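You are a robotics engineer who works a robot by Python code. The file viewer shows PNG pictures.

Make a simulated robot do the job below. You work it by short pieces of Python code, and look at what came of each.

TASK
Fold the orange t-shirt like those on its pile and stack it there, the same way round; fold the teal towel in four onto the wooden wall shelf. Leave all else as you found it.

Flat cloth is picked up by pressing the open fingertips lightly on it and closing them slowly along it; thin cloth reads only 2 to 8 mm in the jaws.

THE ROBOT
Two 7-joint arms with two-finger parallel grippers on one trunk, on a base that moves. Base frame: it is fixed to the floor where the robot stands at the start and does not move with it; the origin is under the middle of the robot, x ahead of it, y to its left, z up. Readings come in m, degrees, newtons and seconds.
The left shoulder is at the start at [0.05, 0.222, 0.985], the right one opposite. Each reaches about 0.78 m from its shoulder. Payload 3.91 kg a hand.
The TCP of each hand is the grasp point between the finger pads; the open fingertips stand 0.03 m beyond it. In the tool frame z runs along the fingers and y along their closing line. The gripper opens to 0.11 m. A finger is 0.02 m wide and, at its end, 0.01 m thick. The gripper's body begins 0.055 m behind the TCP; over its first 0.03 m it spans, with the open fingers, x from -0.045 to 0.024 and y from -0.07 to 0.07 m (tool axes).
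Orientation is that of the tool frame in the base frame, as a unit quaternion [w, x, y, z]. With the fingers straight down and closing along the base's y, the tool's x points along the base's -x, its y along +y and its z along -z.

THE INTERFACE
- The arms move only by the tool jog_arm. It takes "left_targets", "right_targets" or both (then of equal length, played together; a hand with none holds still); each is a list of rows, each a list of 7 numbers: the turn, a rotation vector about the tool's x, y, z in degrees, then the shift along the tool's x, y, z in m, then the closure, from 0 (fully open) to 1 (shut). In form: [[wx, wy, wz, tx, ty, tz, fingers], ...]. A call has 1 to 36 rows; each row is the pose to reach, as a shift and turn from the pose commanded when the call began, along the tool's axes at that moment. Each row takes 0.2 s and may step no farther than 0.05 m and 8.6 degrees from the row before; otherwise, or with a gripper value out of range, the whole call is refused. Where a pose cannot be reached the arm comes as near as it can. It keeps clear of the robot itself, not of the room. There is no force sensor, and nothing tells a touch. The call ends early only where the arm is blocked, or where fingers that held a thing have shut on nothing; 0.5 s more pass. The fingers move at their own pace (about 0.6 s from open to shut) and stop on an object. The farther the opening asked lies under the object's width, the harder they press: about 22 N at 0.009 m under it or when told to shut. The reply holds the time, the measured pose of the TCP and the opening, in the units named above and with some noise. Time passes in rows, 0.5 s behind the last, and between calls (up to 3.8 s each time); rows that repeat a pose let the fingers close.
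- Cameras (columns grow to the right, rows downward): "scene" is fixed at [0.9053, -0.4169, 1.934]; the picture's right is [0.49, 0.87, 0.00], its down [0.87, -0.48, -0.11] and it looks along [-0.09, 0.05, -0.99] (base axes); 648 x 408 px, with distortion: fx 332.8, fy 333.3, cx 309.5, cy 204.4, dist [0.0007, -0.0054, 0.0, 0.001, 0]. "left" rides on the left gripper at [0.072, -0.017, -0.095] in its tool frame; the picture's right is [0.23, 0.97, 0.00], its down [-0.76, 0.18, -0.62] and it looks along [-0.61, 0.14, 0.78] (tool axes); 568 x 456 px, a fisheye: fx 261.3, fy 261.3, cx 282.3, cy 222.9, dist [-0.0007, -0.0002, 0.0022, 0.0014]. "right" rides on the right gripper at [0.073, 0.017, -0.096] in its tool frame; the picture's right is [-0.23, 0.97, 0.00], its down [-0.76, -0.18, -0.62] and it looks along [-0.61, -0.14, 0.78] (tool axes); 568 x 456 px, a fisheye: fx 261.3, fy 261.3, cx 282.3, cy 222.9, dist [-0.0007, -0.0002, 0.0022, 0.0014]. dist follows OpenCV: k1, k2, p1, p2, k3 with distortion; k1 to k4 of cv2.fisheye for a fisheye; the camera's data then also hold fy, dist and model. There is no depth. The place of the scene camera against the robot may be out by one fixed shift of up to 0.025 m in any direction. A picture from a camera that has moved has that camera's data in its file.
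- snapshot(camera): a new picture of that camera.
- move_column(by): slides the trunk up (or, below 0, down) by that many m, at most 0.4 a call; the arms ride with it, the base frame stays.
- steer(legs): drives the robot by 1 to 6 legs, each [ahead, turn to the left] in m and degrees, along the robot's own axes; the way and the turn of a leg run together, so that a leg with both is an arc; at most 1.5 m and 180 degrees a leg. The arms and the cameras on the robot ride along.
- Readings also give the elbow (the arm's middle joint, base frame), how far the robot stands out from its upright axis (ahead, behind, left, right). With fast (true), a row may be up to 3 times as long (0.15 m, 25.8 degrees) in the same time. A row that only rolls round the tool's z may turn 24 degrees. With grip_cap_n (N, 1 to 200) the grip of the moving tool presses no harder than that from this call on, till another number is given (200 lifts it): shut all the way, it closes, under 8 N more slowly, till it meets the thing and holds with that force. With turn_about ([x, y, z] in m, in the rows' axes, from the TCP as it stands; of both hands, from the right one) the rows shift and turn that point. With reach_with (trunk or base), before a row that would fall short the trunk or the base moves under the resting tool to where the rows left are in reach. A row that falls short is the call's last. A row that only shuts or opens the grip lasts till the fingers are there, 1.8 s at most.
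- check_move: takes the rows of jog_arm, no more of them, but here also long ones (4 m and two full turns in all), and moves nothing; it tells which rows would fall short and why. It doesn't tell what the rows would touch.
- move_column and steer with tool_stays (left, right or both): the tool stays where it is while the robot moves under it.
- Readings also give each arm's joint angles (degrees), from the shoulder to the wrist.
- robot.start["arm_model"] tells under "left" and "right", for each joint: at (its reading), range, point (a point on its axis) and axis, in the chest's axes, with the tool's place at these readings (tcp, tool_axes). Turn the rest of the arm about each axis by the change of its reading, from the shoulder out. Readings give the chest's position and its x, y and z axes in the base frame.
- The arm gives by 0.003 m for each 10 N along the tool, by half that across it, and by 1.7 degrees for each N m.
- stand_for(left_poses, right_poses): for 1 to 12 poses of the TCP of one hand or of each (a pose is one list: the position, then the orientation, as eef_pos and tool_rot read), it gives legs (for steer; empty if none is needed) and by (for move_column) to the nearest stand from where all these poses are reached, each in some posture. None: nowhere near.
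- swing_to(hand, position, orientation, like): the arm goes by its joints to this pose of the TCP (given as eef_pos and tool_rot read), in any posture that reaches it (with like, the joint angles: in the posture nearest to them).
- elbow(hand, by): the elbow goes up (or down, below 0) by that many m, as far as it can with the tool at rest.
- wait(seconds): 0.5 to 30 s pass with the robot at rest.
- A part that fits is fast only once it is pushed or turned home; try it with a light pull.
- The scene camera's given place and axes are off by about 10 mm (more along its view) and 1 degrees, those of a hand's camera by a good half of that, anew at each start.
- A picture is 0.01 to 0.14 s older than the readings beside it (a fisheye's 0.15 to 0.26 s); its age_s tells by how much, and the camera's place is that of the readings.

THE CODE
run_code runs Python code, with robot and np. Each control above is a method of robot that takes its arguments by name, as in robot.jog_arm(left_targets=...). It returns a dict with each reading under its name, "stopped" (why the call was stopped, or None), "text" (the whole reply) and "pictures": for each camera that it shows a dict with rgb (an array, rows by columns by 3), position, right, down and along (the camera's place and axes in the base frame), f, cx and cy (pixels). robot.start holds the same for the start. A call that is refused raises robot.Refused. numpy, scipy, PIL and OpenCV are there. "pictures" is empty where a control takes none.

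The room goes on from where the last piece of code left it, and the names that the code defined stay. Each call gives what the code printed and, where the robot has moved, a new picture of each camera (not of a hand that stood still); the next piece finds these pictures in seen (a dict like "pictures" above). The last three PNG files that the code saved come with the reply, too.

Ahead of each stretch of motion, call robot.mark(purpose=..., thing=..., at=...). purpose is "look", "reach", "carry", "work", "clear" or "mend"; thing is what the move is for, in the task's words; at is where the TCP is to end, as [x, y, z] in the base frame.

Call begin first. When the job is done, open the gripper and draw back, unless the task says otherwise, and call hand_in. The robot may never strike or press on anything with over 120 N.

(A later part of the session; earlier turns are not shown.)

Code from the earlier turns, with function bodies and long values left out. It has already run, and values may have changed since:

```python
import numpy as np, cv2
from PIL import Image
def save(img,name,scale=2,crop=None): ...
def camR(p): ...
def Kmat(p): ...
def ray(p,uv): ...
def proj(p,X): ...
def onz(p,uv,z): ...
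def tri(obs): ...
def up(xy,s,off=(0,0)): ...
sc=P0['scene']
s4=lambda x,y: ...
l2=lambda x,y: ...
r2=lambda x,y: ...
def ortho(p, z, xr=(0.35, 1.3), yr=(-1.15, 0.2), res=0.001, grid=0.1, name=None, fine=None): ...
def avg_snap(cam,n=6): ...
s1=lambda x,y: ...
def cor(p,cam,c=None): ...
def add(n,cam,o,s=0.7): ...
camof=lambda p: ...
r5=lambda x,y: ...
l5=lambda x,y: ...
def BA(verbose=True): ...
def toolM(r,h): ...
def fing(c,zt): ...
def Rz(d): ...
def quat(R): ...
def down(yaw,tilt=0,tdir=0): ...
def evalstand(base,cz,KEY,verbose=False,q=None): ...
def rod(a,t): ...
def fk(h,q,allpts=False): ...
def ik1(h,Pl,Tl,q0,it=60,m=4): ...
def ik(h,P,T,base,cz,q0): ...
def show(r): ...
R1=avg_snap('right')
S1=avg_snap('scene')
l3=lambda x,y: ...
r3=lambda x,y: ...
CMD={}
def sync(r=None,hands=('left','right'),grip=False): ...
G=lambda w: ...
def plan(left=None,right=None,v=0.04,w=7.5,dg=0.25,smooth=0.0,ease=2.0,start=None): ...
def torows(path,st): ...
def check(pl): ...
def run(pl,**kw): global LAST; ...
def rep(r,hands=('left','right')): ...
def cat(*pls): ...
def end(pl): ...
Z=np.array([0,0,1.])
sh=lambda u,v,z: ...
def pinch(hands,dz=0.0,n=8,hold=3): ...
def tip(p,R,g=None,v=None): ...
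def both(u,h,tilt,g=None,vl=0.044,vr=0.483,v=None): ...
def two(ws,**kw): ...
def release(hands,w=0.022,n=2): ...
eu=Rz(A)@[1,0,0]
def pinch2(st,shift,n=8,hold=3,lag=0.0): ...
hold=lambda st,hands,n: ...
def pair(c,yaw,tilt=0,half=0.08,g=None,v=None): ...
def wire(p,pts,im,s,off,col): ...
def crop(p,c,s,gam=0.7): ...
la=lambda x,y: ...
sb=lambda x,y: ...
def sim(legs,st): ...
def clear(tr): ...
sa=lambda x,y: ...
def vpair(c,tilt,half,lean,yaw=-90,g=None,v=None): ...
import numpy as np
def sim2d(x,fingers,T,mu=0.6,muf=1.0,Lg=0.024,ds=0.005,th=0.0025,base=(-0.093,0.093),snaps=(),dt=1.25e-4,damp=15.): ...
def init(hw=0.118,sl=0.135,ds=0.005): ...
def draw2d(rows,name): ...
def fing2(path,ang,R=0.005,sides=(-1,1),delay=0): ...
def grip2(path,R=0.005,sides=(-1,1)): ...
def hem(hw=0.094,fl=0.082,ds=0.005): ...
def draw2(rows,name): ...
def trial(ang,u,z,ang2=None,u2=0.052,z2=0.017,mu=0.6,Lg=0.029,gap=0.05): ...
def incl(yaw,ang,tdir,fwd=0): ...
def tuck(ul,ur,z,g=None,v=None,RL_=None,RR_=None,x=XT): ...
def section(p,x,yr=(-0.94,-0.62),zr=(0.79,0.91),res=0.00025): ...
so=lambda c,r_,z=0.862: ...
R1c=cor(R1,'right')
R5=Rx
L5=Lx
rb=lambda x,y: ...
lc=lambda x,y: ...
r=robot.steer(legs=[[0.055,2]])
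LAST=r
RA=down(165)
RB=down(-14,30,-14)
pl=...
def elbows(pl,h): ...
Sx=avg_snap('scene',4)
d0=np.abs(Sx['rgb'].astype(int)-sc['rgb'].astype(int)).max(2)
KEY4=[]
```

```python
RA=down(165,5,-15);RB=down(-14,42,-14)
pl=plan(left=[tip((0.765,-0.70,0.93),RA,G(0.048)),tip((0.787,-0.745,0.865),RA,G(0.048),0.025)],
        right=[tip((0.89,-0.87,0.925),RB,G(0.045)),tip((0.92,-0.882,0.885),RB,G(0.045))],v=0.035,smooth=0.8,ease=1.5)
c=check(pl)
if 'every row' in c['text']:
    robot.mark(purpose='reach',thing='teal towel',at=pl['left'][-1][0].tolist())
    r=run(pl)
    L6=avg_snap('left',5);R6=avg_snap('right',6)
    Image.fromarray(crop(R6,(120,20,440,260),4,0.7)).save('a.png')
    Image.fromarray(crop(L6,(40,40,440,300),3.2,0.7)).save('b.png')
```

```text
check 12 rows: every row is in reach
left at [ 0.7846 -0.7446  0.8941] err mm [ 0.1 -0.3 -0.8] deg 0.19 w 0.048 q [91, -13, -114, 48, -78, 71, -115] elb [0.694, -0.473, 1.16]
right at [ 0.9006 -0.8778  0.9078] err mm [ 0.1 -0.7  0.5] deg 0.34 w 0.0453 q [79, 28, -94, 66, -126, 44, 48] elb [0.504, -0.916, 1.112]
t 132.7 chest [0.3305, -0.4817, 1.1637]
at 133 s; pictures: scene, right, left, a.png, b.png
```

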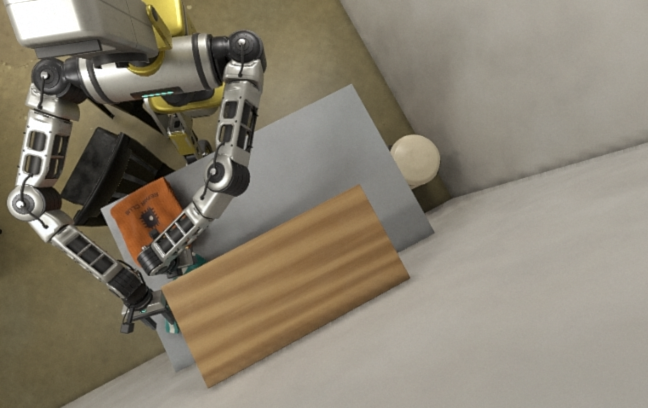

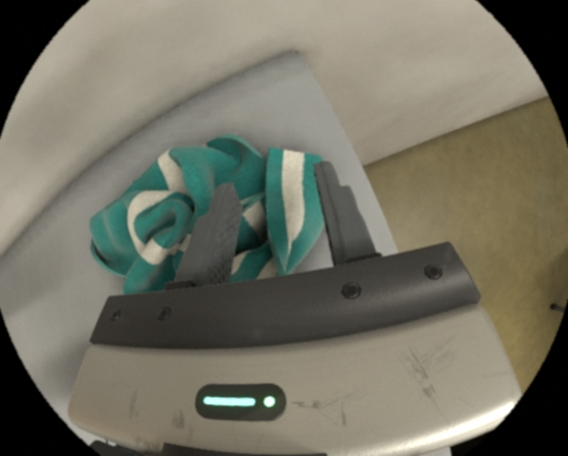

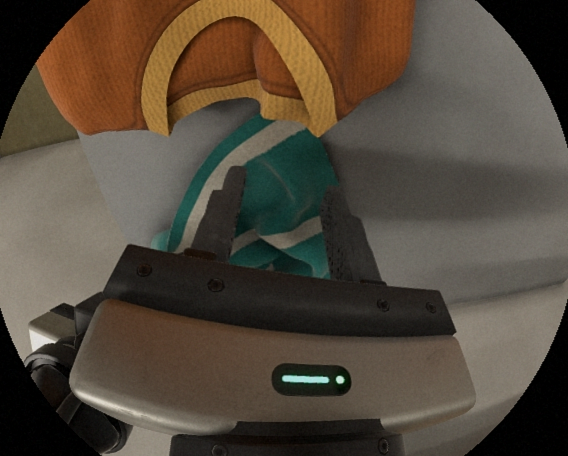

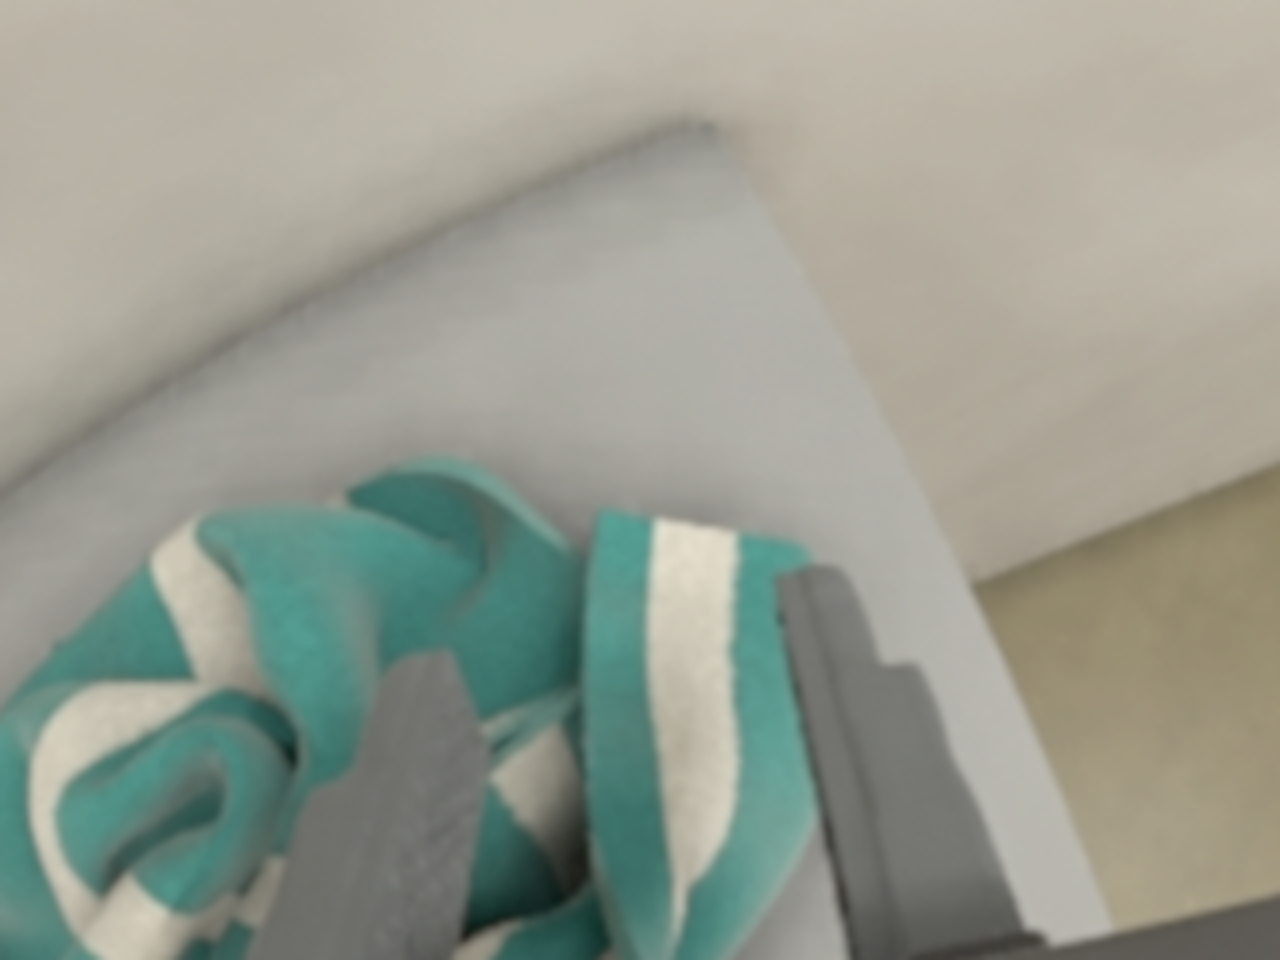

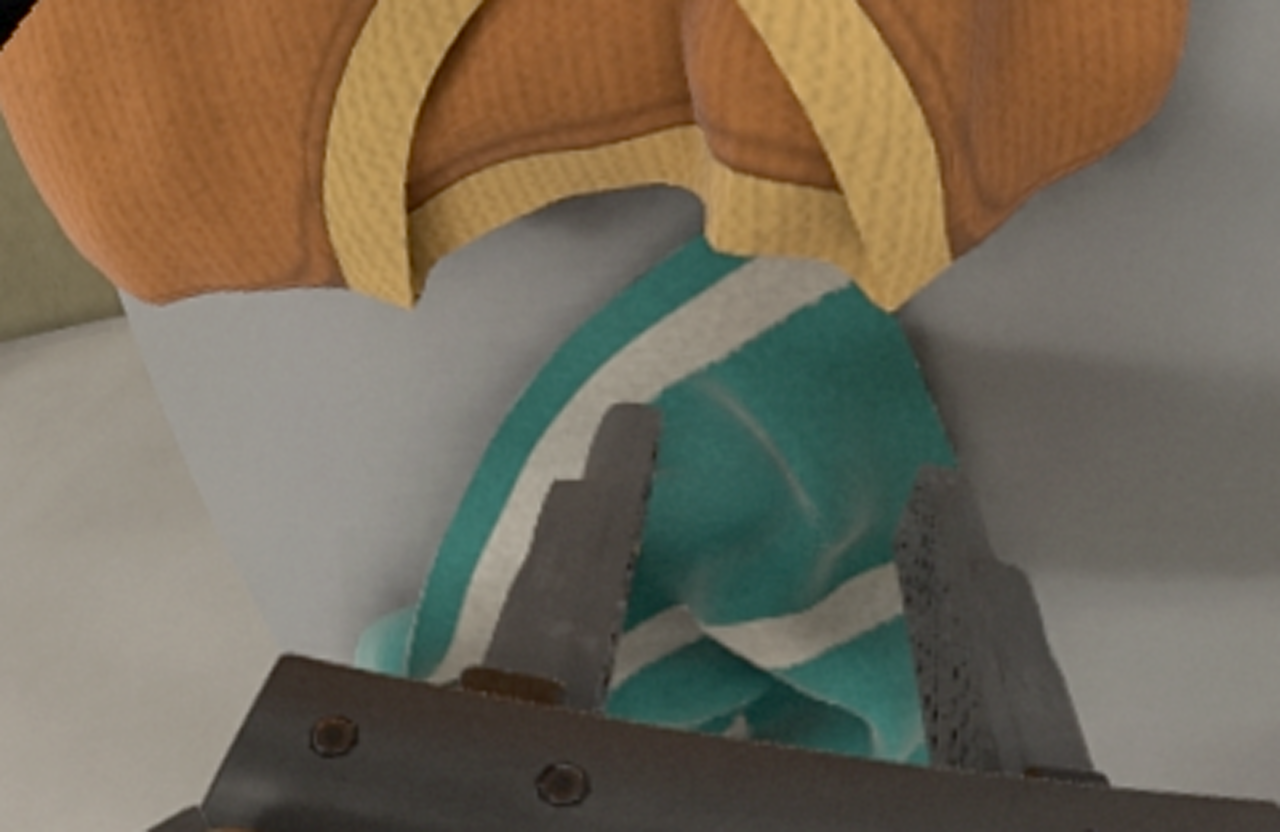

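```python
R5c=cor(R5,'right');R6c=cor(R6,'right');L6c=cor(L6,'left');L5c=cor(L5,'left');Sc=cor(S1,'scene')
a5=lambda x,y:(R5c,up((x,y),3.5,(100,0)));a6=lambda x,y:(R6c,up((x,y),4,(120,20)));a1=lambda x,y:(R1c,up((x,y),7,(205,145)));as_=lambda x,y:(Sc,up((x-840,y),7,(150,235)))
TP={'B':[a5(827,235),a6(603,509),a1(170,708)],'s1':[a5(857,245),a6(655,519),a1(138,700),as_(1015,688)],'s2':[a5(897,263),a6(738,533),a1(100,680),as_(982,688)],'fold':[a5(932,285),a6(808,552),as_(952,680)],
'heap stripe a':[a5(750,326),a6(492,780),a1(228,640)],'heap stripe b':[a5(790,315),a6(557,725),a1(200,642)],'heap edge':[a5(722,198),a6(440,458)],'stripe top':[a5(592,183),a6(195,519),a1(408,770)]}
for n,o in TP.items(): print(n,*tri(o), tri(o[:2])[0])
# the edge from B: intersect rays of one view with the edge's curve in the other
e6=[a6(*q)[1] for q in[(603,509),(590,560),(583,620),(580,700),(582,780),(588,860),(600,915),(620,958)]]
e1=np.array([a1(*q)[1] for q in[(172,708),(172,680),(160,640),(147,600),(140,560),(142,500),(150,420),(175,340),(210,260)]])
for uv in e6:
    o,d=ray(R6c,uv);ts=np.linspace(0.1,0.3,800);X=o+ts[:,None]*d;u=proj(R1c,X)
    E=np.stack([np.interp(np.linspace(0,len(e1)-1,200),np.arange(len(e1)),e1[:,k]) for k in(0,1)],1)
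    dd=np.linalg.norm(u[:,None]-E[None],axis=2).min(1);i=dd.argmin();print(X[i],dd[i].round(2))
ims=[ortho(L6c,0.803,xr=(0.73,0.87),yr=(-0.85,-0.66),res=0.0003,grid=0.02),ortho(R5c,0.803,xr=(0.73,0.87),yr=(-0.85,-0.66),res=0.0003,grid=0.02)]
Image.fromarray(np.hstack(ims)).save('a.png')
```

```text
B [ 0.9711 -0.8872  0.8189] [0.0039, 0.001, 0.0049] [ 0.971  -0.8858  0.8236]
s1 [ 0.9617 -0.8957  0.8221] [0.0038, 0.0017, 0.0048, 0.0015] [ 0.9626 -0.8949  0.8261]
s2 [ 0.9541 -0.9103  0.8159] [0.0044, 0.0007, 0.0045, 0.0007] [ 0.9532 -0.9085  0.8234]
fold [ 0.9439 -0.9198  0.8189] [0.0012, 0.0015, 0.0009] [ 0.9445 -0.9203  0.8183]
heap stripe a [ 0.9248 -0.8462  0.8393] [0.0024, 0.0004, 0.002] [ 0.925  -0.8459  0.8412]
heap stripe b [ 0.9311 -0.8609  0.8302] [0.0027, 0.0005, 0.0022] [ 0.93   -0.8609  0.8359]
heap edge [ 1.0129 -0.8539  0.8042] [0.003, 0.003] [ 1.0129 -0.8539  0.8042]
stripe top [ 1.008  -0.8046  0.8361] [0.0039, 0.0025, 0.0061] [ 1.0125 -0.8028  0.8351]
[ 0.9733 -0.8865  0.8159] 1.98
[ 0.9583 -0.8803  0.8308] 1.11
[ 0.9438 -0.8752  0.8422] 0.03
[ 0.9292 -0.8691  0.8461] 0.03
[ 0.9147 -0.8646  0.8523] 0.07
[ 0.9011 -0.8609  0.8575] 0.04
[ 0.8918 -0.8593  0.8589] 0.03
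[ 0.884  -0.859   0.8565] 0.04
at 133 s; pictures: a.png
```

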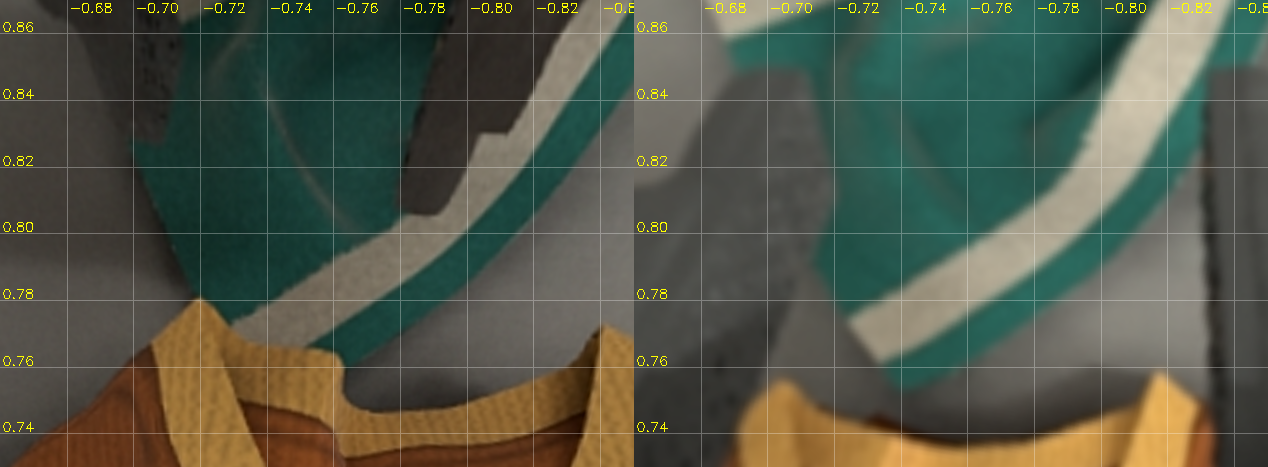

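```python
RB=down(-16,41,-16)@Rz(-25)
PB=np.array([0.958,-0.891,0.823]);PA=np.array([0.782,-0.7465,0.7995])
RA=down(165,4,-15)
pl=plan(left=[tip(PA+[0,0,0.04],RA,G(0.046)),tip(PA,RA,G(0.046),0.012)],right=[tip(PB-0.045*RB[:,2]+[0,0,0.008],RB,G(0.044)),tip(PB,RB,G(0.044),0.012)],v=0.02,smooth=0.5,ease=1.5)
c=check(pl)
im=crop(R6,(120,20,440,260),4,0.7)
for sgn in(-1,1):
    q=[PB+RB@[xx,sgn*yy,zz] for xx,yy,zz in[(-.01,.022,-.03),(-.01,.022,0),(.01,.022,0),(.01,.022,-.03),(.01,.032,-.03),(.01,.032,0),(-.01,.032,0),(-.01,.022,0)]]
    wire(R6c,q,im,4,np.array([120,20]),(255,0,0))
wire(R6c,[PB+RB@[xx,0,zz] for xx,zz in[(-.01,-.03),(-.01,0),(.01,0),(.01,-.03)]],im,4,np.array([120,20]),(255,255,0))
im2=crop(R1,(205,145,325,265),8,0.8)
for sgn in(-1,1):
    q=[PB+RB@[xx,sgn*yy,zz] for xx,yy,zz in[(-.01,.022,-.03),(-.01,.022,0),(.01,.022,0),(.01,.022,-.03),(.01,.032,-.03),(.01,.032,0),(-.01,.032,0),(-.01,.022,0)]]
    wire(R1c,q,im2,8,np.array([205,145]),(255,0,0))
    wire(R1c,[PA+RA@[xx,sgn*yy,0] for xx,yy in[(-.01,.023),(.01,.023),(.01,.033),(-.01,.033),(-.01,.023)]],im2,8,np.array([205,145]),(255,0,0))
Image.fromarray(np.hstack([im[:,300:1100],im2])).save('a.png')
```

```text
check 9 rows: every row is in reach
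at 133 s; pictures: scene, a.png
```

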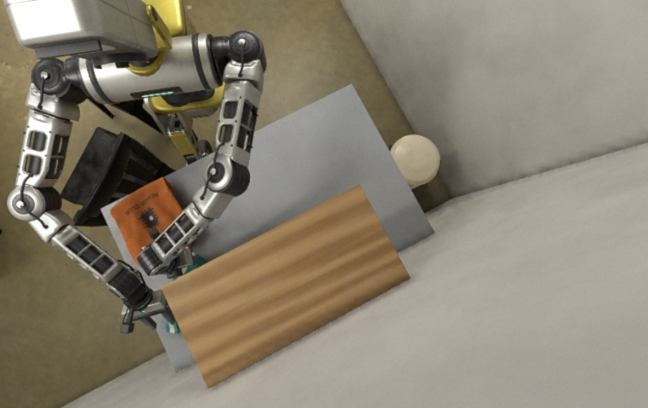

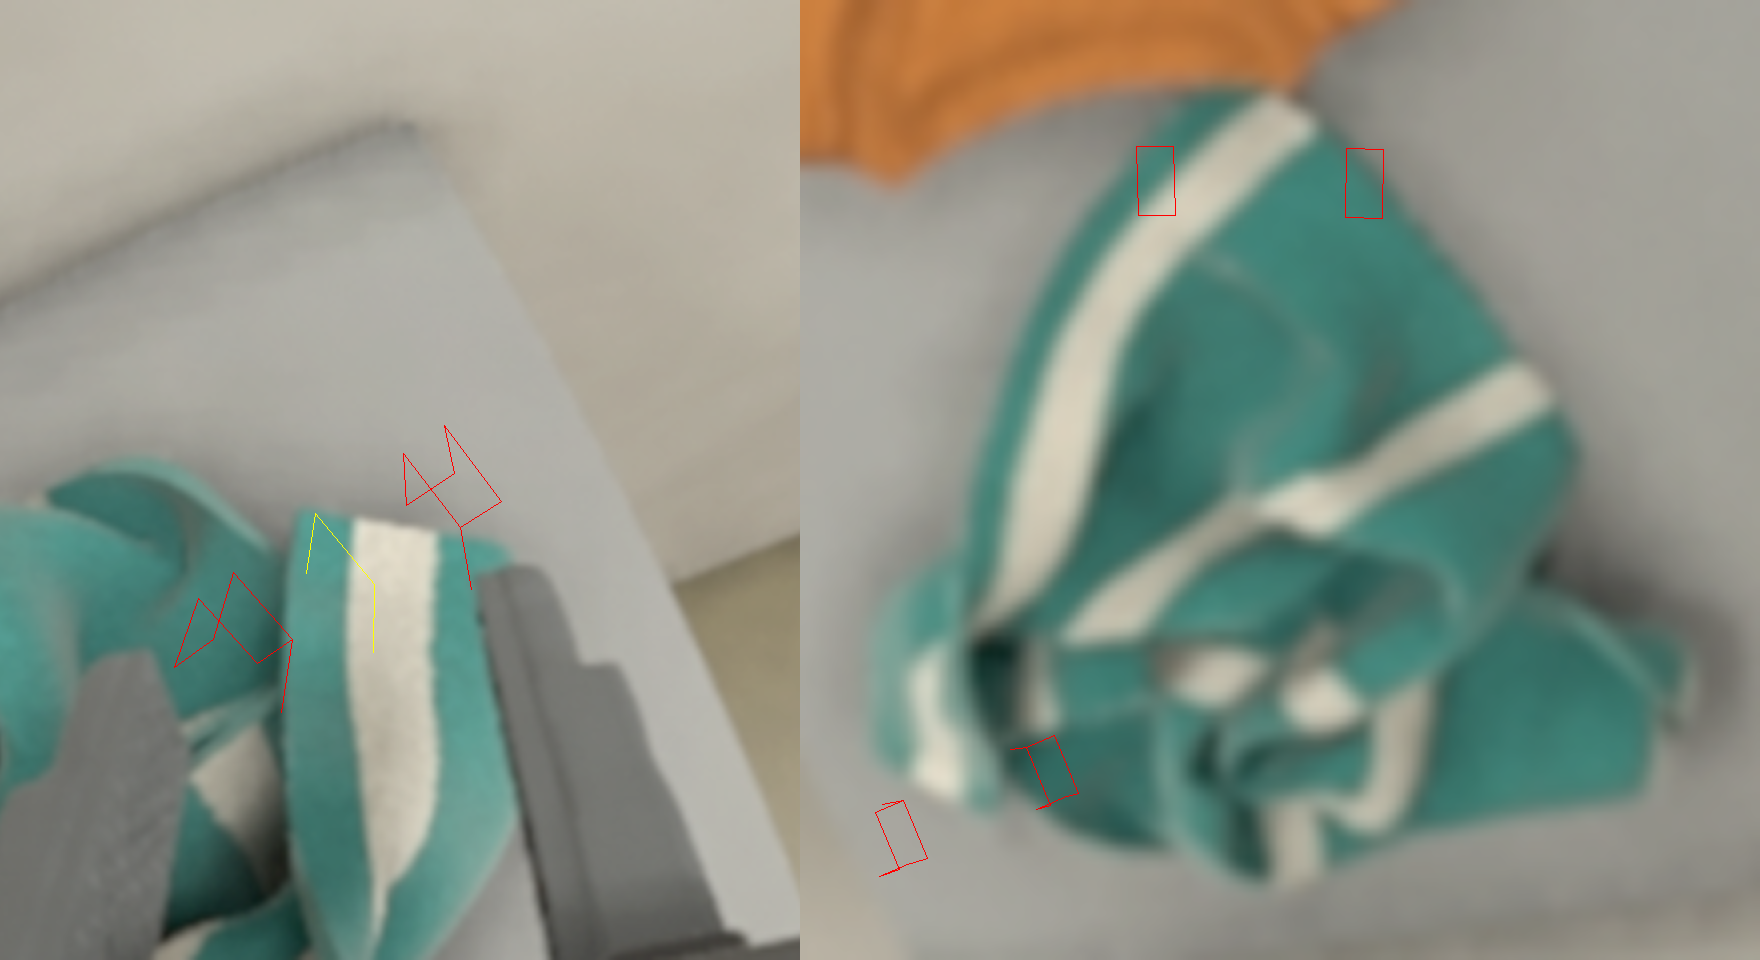

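```python
robot.mark(purpose='reach',thing='teal towel',at=pl['right'][-1][0].tolist())
r=run(pl)
Lx=avg_snap('left',3);Rx=avg_snap('right',4)
Image.fromarray(crop(Rx,(150,70,420,290),4.5,0.7)).save('a.png')
Image.fromarray(crop(Lx,(130,60,430,290),3.5,0.6)).save('b.png')
```

```text
left at [ 0.7802 -0.7459  0.8334] err mm [0.2 0.1 4. ] deg 0.37 w 0.045 q [82, -16, -116, 38, -80, 68, -118] elb [0.679, -0.486, 1.118]
right at [ 0.938  -0.8853  0.8459] err mm [-1.1  0.3  0.3] deg 0.30 w 0.0453 q [75, 13, -99, 37, -113, 34, 11] elb [0.545, -0.852, 1.083]
t 135.0 chest [0.3298, -0.4811, 1.1633]
at 135 s; pictures: scene, right, left, a.png, b.png
```

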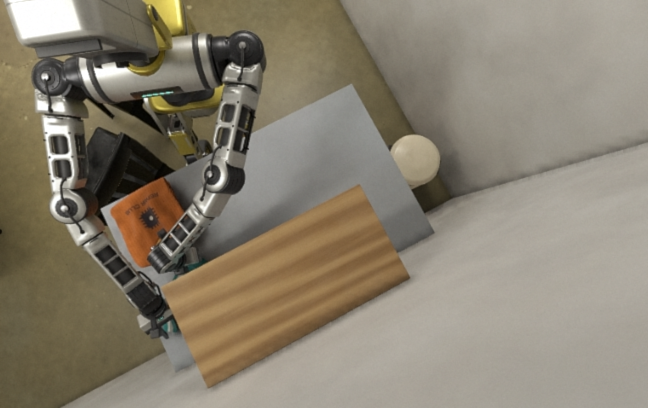

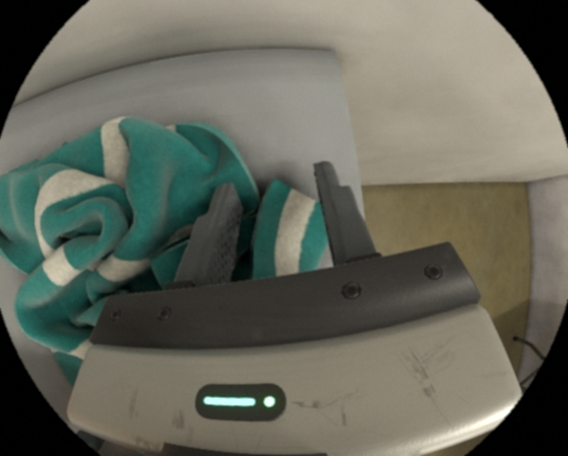

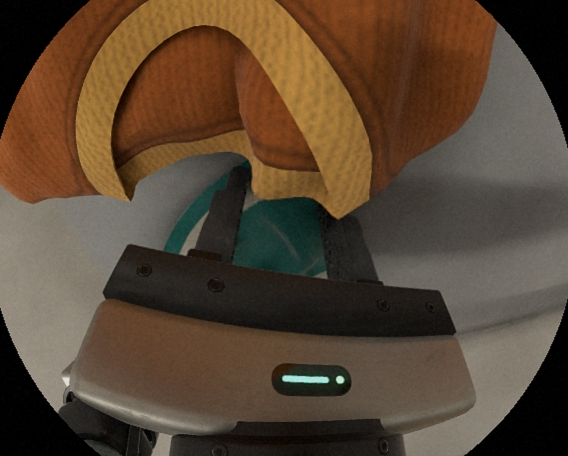

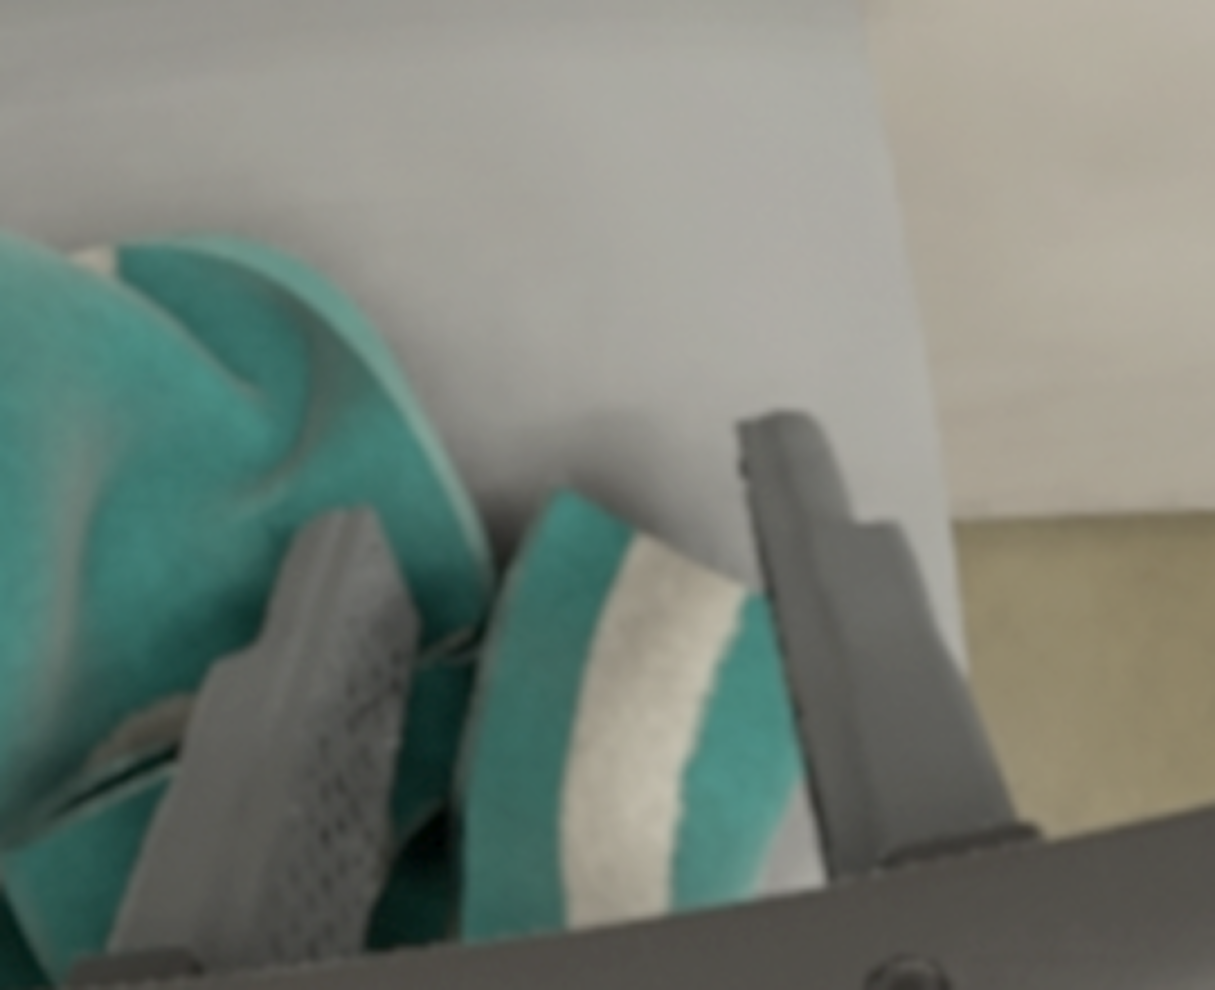

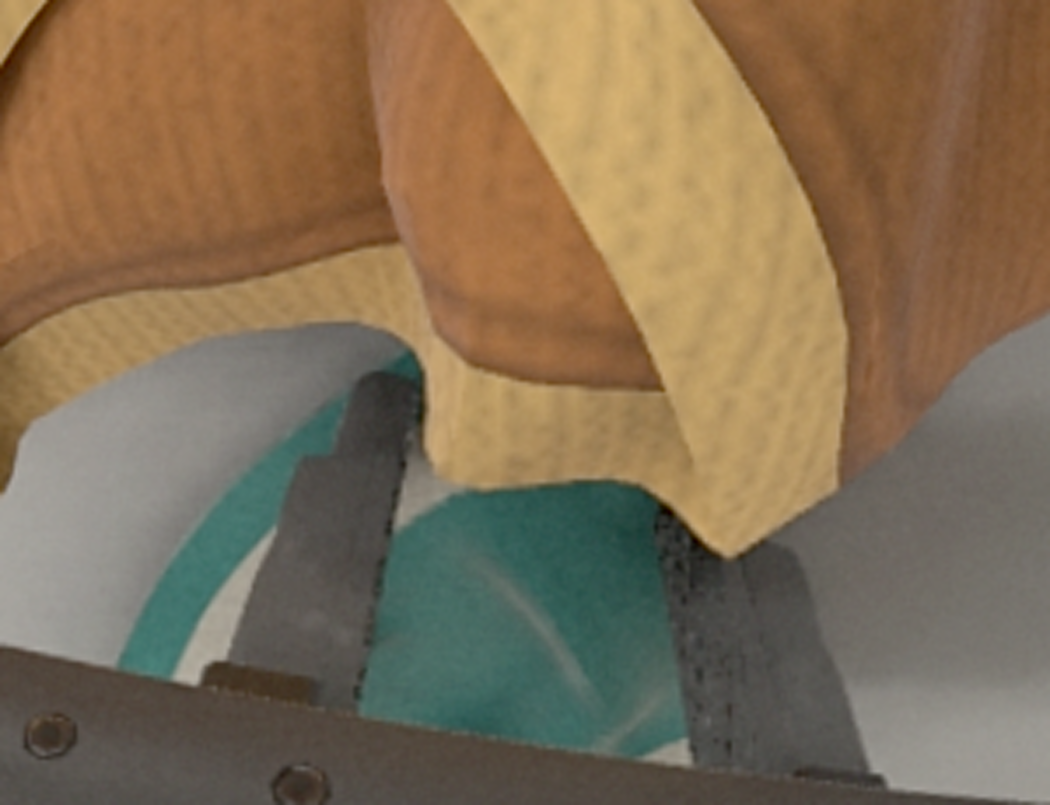

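```python
st=dict(CMD)
pl=pinch2(st,{'left':0*eu,'right':0*eu},n=7,hold=3)
pl['left']=[(p+Z*0.0012,R,g) for p,R,g in pl['left']]
r=run(pl)
Lx=avg_snap('left',3);Rx=avg_snap('right',4)
Image.fromarray(crop(Rx,(150,70,420,290),4.5,0.7)).save('a.png')
Image.fromarray(crop(Lx,(130,60,430,290),3.5,0.6)).save('b.png')
```

```text
left at [ 0.7803 -0.7464  0.8335] err mm [ 0.3 -0.4  2.9] deg 0.36 w 0.0042 q [83, -16, -116, 39, -80, 68, -118] elb [0.68, -0.485, 1.119]
right at [ 0.9383 -0.8859  0.846 ] err mm [-0.8 -0.3  0.4] deg 0.28 w 0.0 q [75, 13, -99, 37, -112, 34, 10] elb [0.546, -0.851, 1.083]
t 138.4 chest [0.33, -0.4813, 1.1632]
at 138 s; pictures: scene, right, left, a.png, b.png
```

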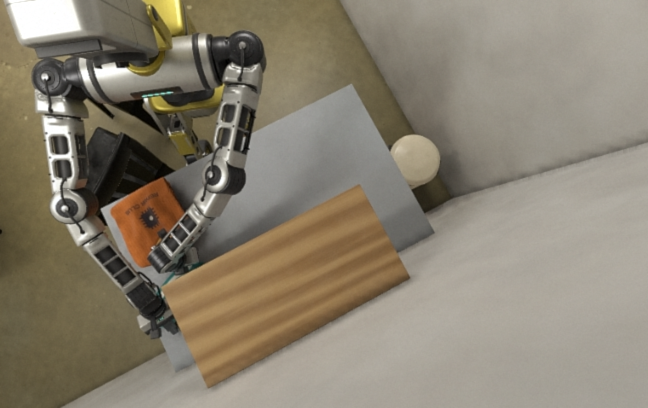

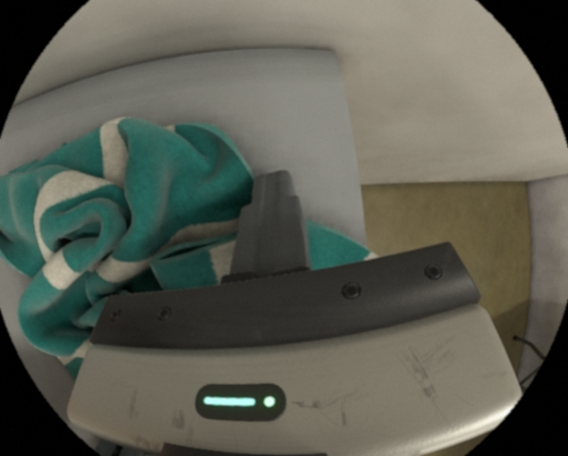

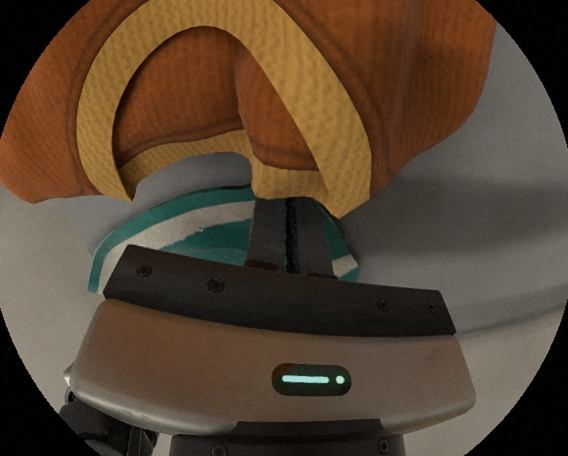

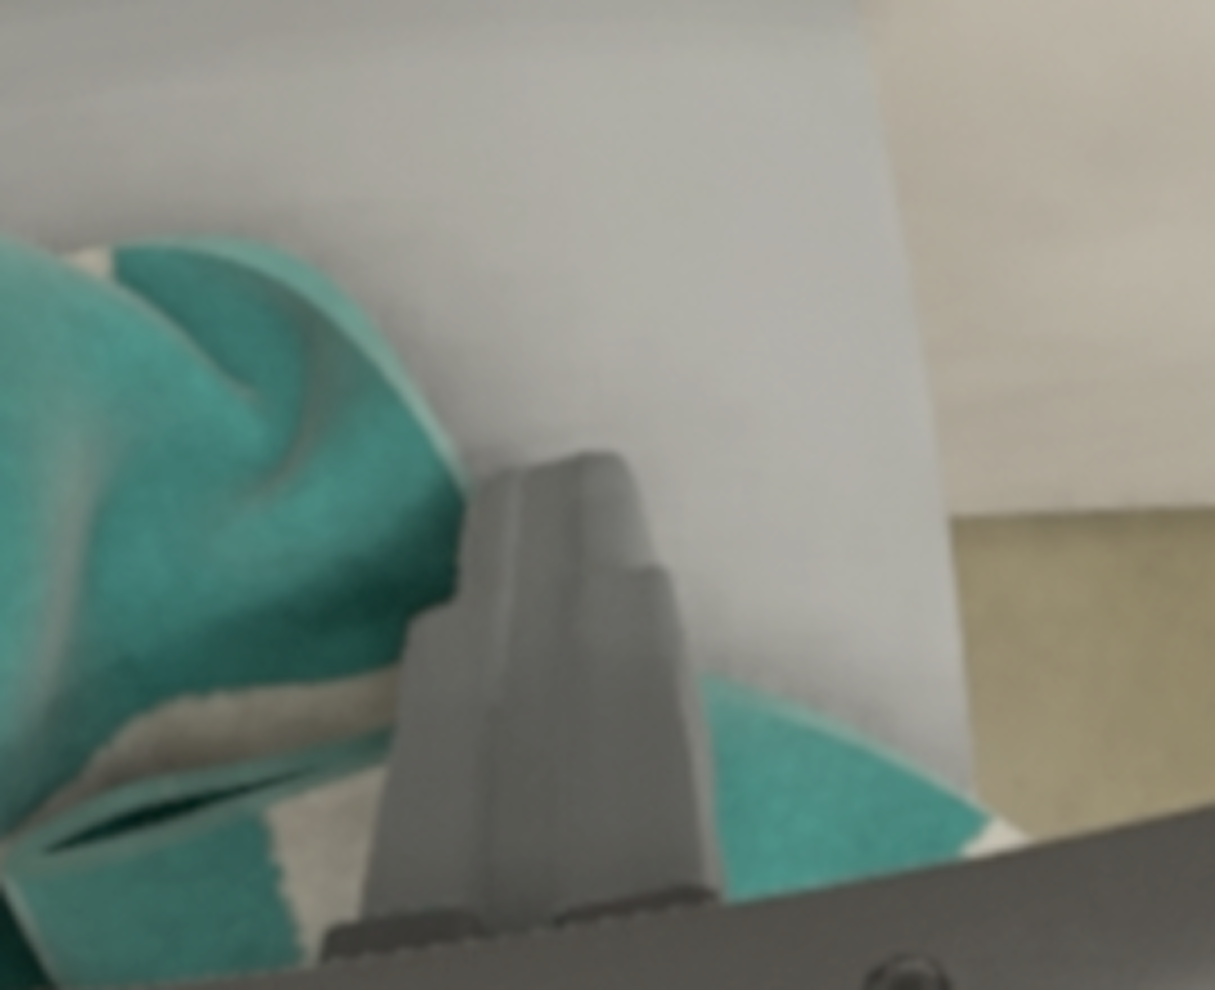

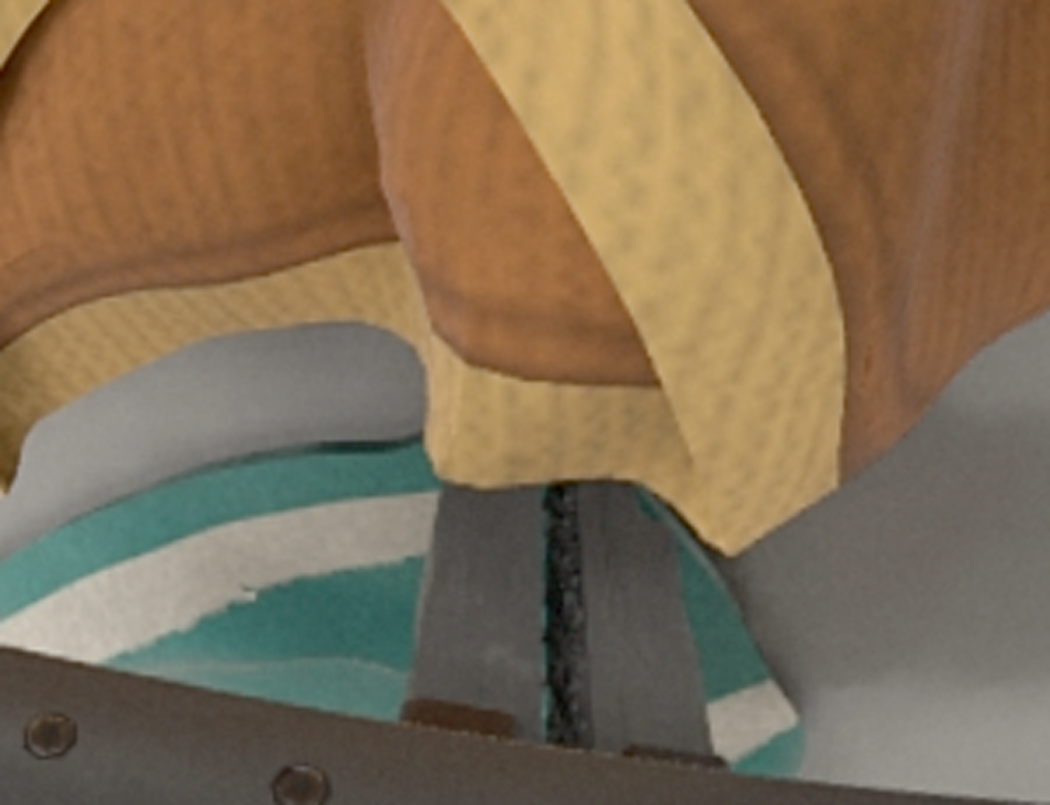

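```python
pl=plan(right=[tip((0.925,-0.89,0.885),down(-16,38,-16),1.0,0.025),tip((0.895,-0.91,0.925),down(-16,32,-16),G(0.07))],v=0.03,dg=0.35,smooth=0.5,ease=1.5)
c=check(pl)
if 'every row' in c['text']:
    robot.mark(purpose='mend',thing='teal towel',at=pl['right'][-1][0].tolist())
    r=run(pl)
    L7=avg_snap('left',4);R7=avg_snap('right',5);S7=avg_snap('scene',4)
    Image.fromarray(crop(R7,(100,50,450,300),3.5,0.7)).save('a.png')
    Image.fromarray(np.hstack([crop(L7,(20,150,220,350),4,0.6),crop(S7,(110,250,210,350),8,0.8)])).save('b.png')
```

```text
check 7 rows: every row is in reach
right at [ 0.8797 -0.9057  0.9507] err mm [-0.  -0.1  0.3] deg 0.18 w 0.0699 q [86, 30, -94, 64, -108, 56, 36] elb [0.5, -0.925, 1.144]
t 140.8 chest [0.3301, -0.4813, 1.1632]
at 141 s; pictures: scene, right, a.png, b.png
```

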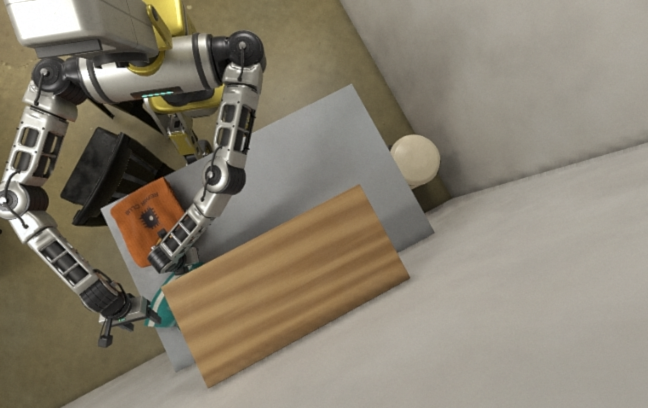

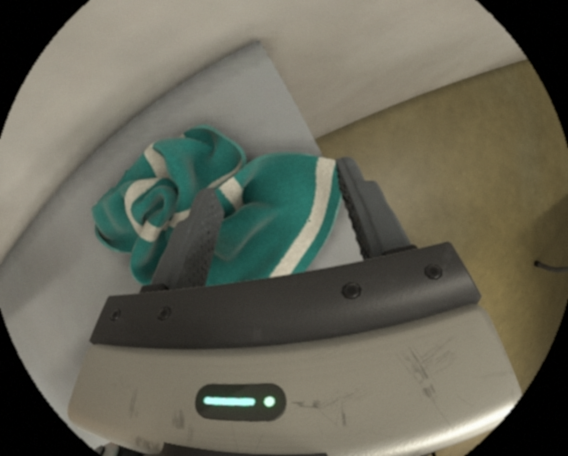

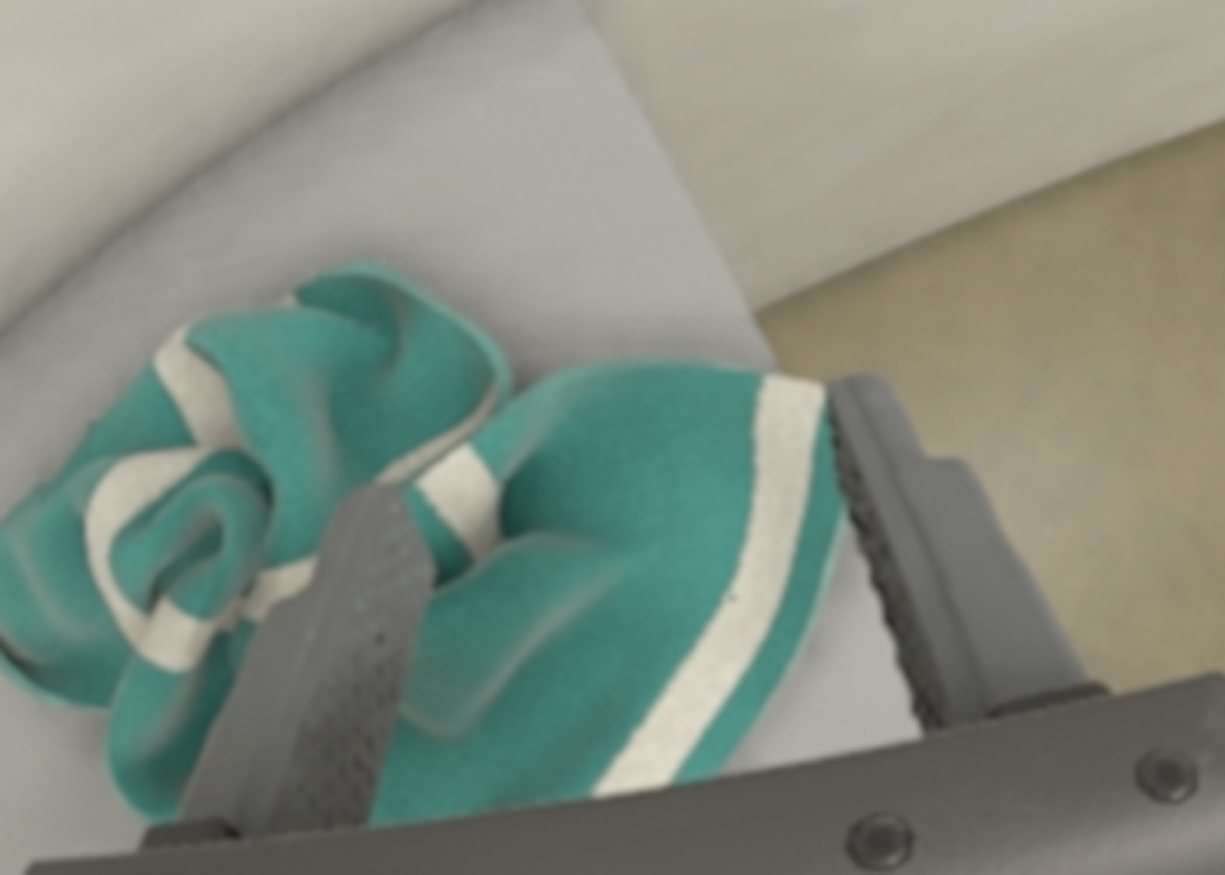

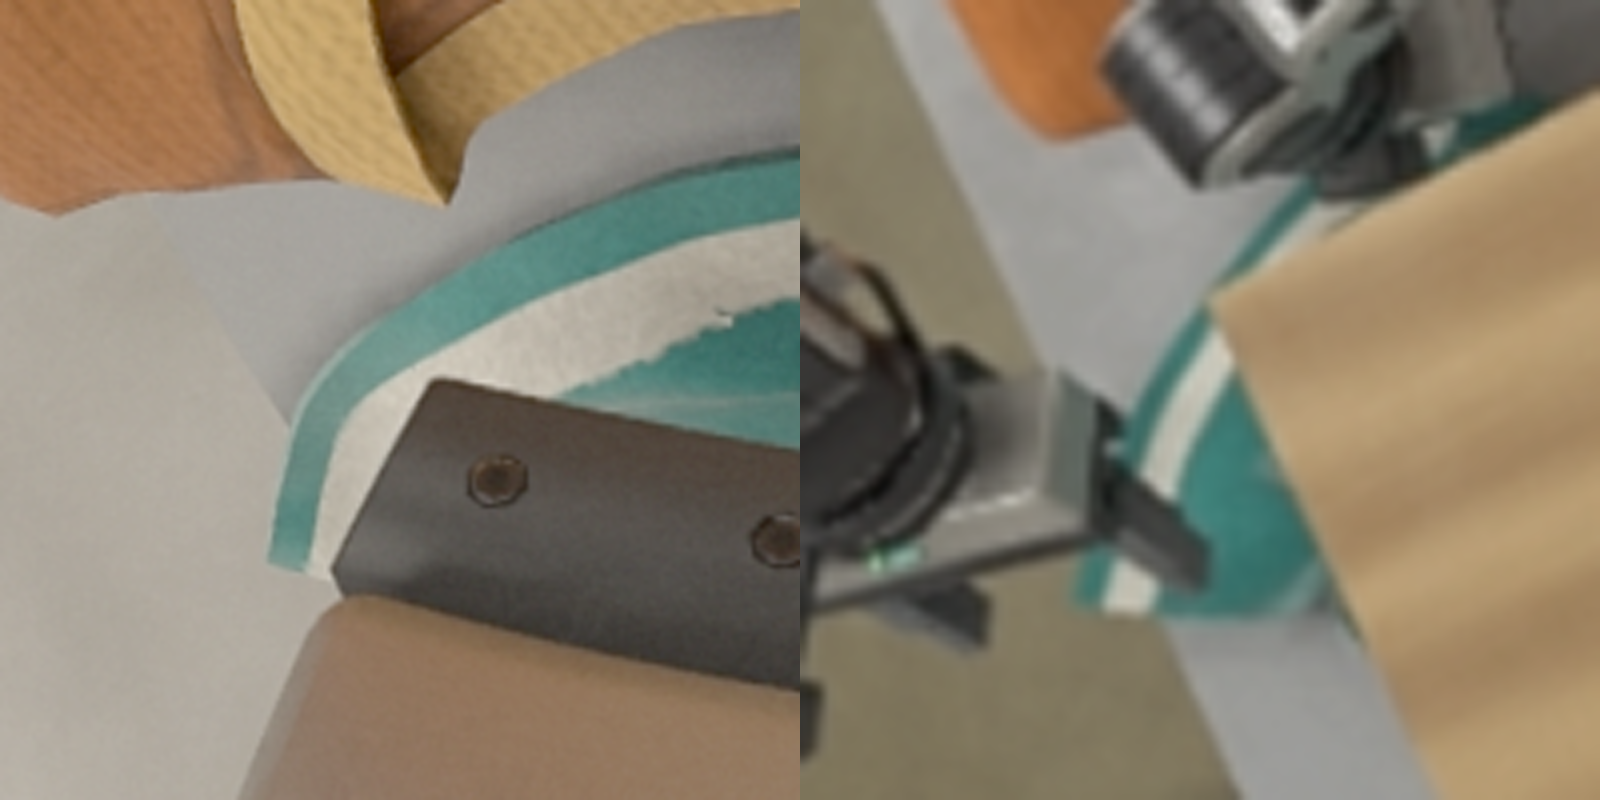

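```python
R7c=cor(R7,'right');L7c=cor(L7,'left');S7c=cor(S7,'scene')
r7=lambda x,y:(R7c,up((x,y),3.5,(100,50)));l7=lambda x,y:(L7c,up((x,y),4,(20,150)));s7=lambda x,y:(S7c,up((x-800,y),8,(110,250)))
for n,o in {'B':[l7(268,566),s7(1072,606)],'s1':[l7(307,571),s7(1103,610),r7(825,385)],'s2':[s7(1147,613),r7(763,374)],'speck':[l7(725,318),r7(733,597)]}.items(): print(n,*tri(o))
kw=dict(xr=(0.75,1.05),yr=(-1.02,-0.72),res=0.0005,grid=0.02)
Image.fromarray(np.hstack([ortho(R7c,0.803,**kw),ortho(S7c,0.803,**kw),ortho(L7c,0.803,**kw)])).save('a.png')
```

```text
B [ 0.891  -0.9689  0.8214] [0.0005, 0.0005]
s1 [ 0.8995 -0.9607  0.817 ] [0.0006, 0.0015, 0.0018]
s2 [ 0.9096 -0.9452  0.8215] [0.0016, 0.0016]
speck [ 0.8687 -0.8739  0.7299] [0.0334, 0.0334]
at 141 s; pictures: a.png
```

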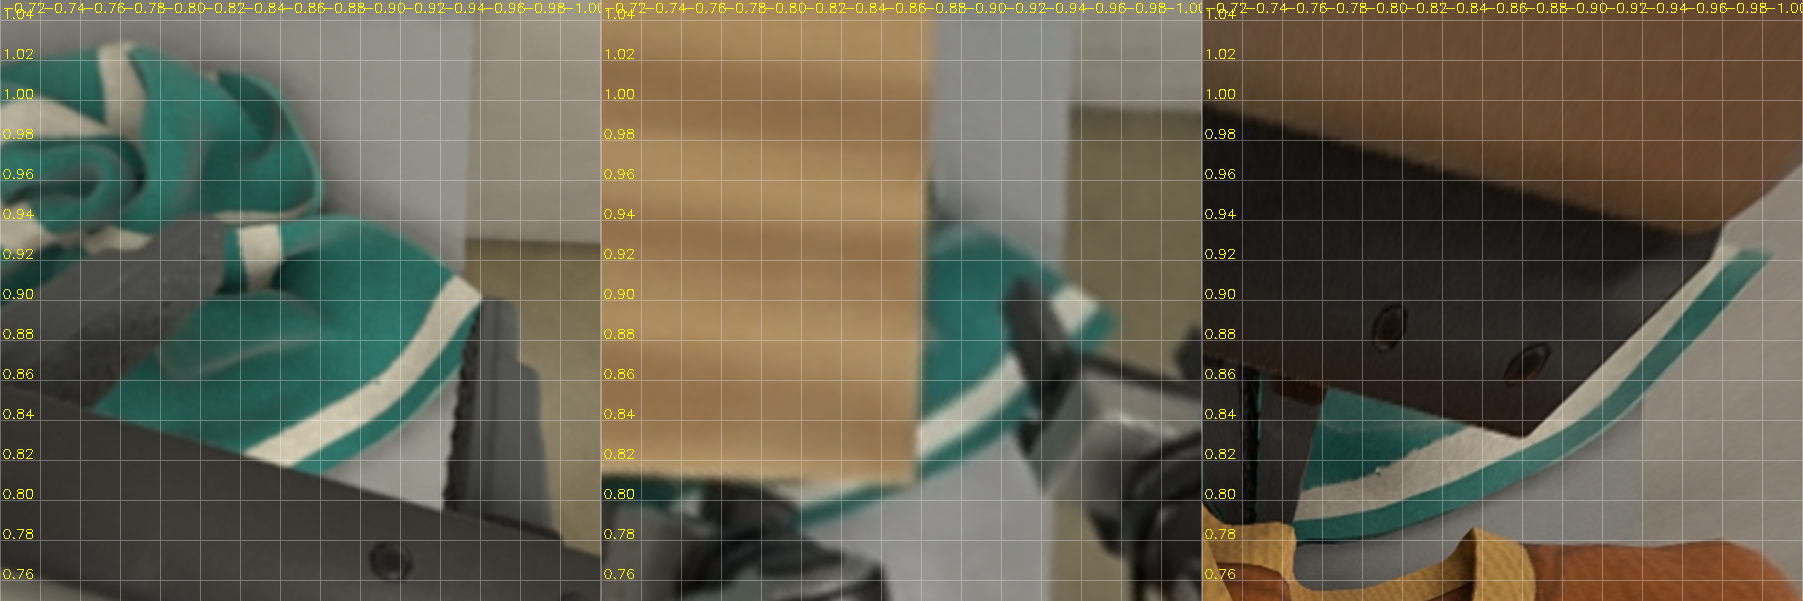

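```python
RB=down(-27,30,-27);PB=np.array([0.893,-0.921,0.8045])
pl=plan(right=[tip(PB+[0,0,0.05],RB,G(0.044)),tip(PB,RB,G(0.044),0.012)],v=0.025,smooth=0.5,ease=1.5)
c=check(pl)
if 'every row' in c['text']:
    robot.mark(purpose='mend',thing='teal towel',at=pl['right'][-1][0].tolist())
    r=run(pl)
    Rx=avg_snap('right',4);Lx=avg_snap('left',3);Sx=avg_snap('scene',3)
    Image.fromarray(crop(Rx,(150,70,420,290),4,0.7)).save('a.png')
    Image.fromarray(np.hstack([crop(Lx,(20,150,220,350),4,0.6),crop(Sx,(110,250,210,350),8,0.8)])).save('b.png')
```

```text
check 9 rows: every row is in reach
right at [ 0.88   -0.9145  0.8341] err mm [ 0.4 -0.3  3.6] deg 0.28 w 0.0441 q [75, 21, -96, 49, -115, 49, 46] elb [0.522, -0.889, 1.087]
t 143.0 chest [0.3294, -0.481, 1.1634]
at 143 s; pictures: scene, right, a.png, b.png
```

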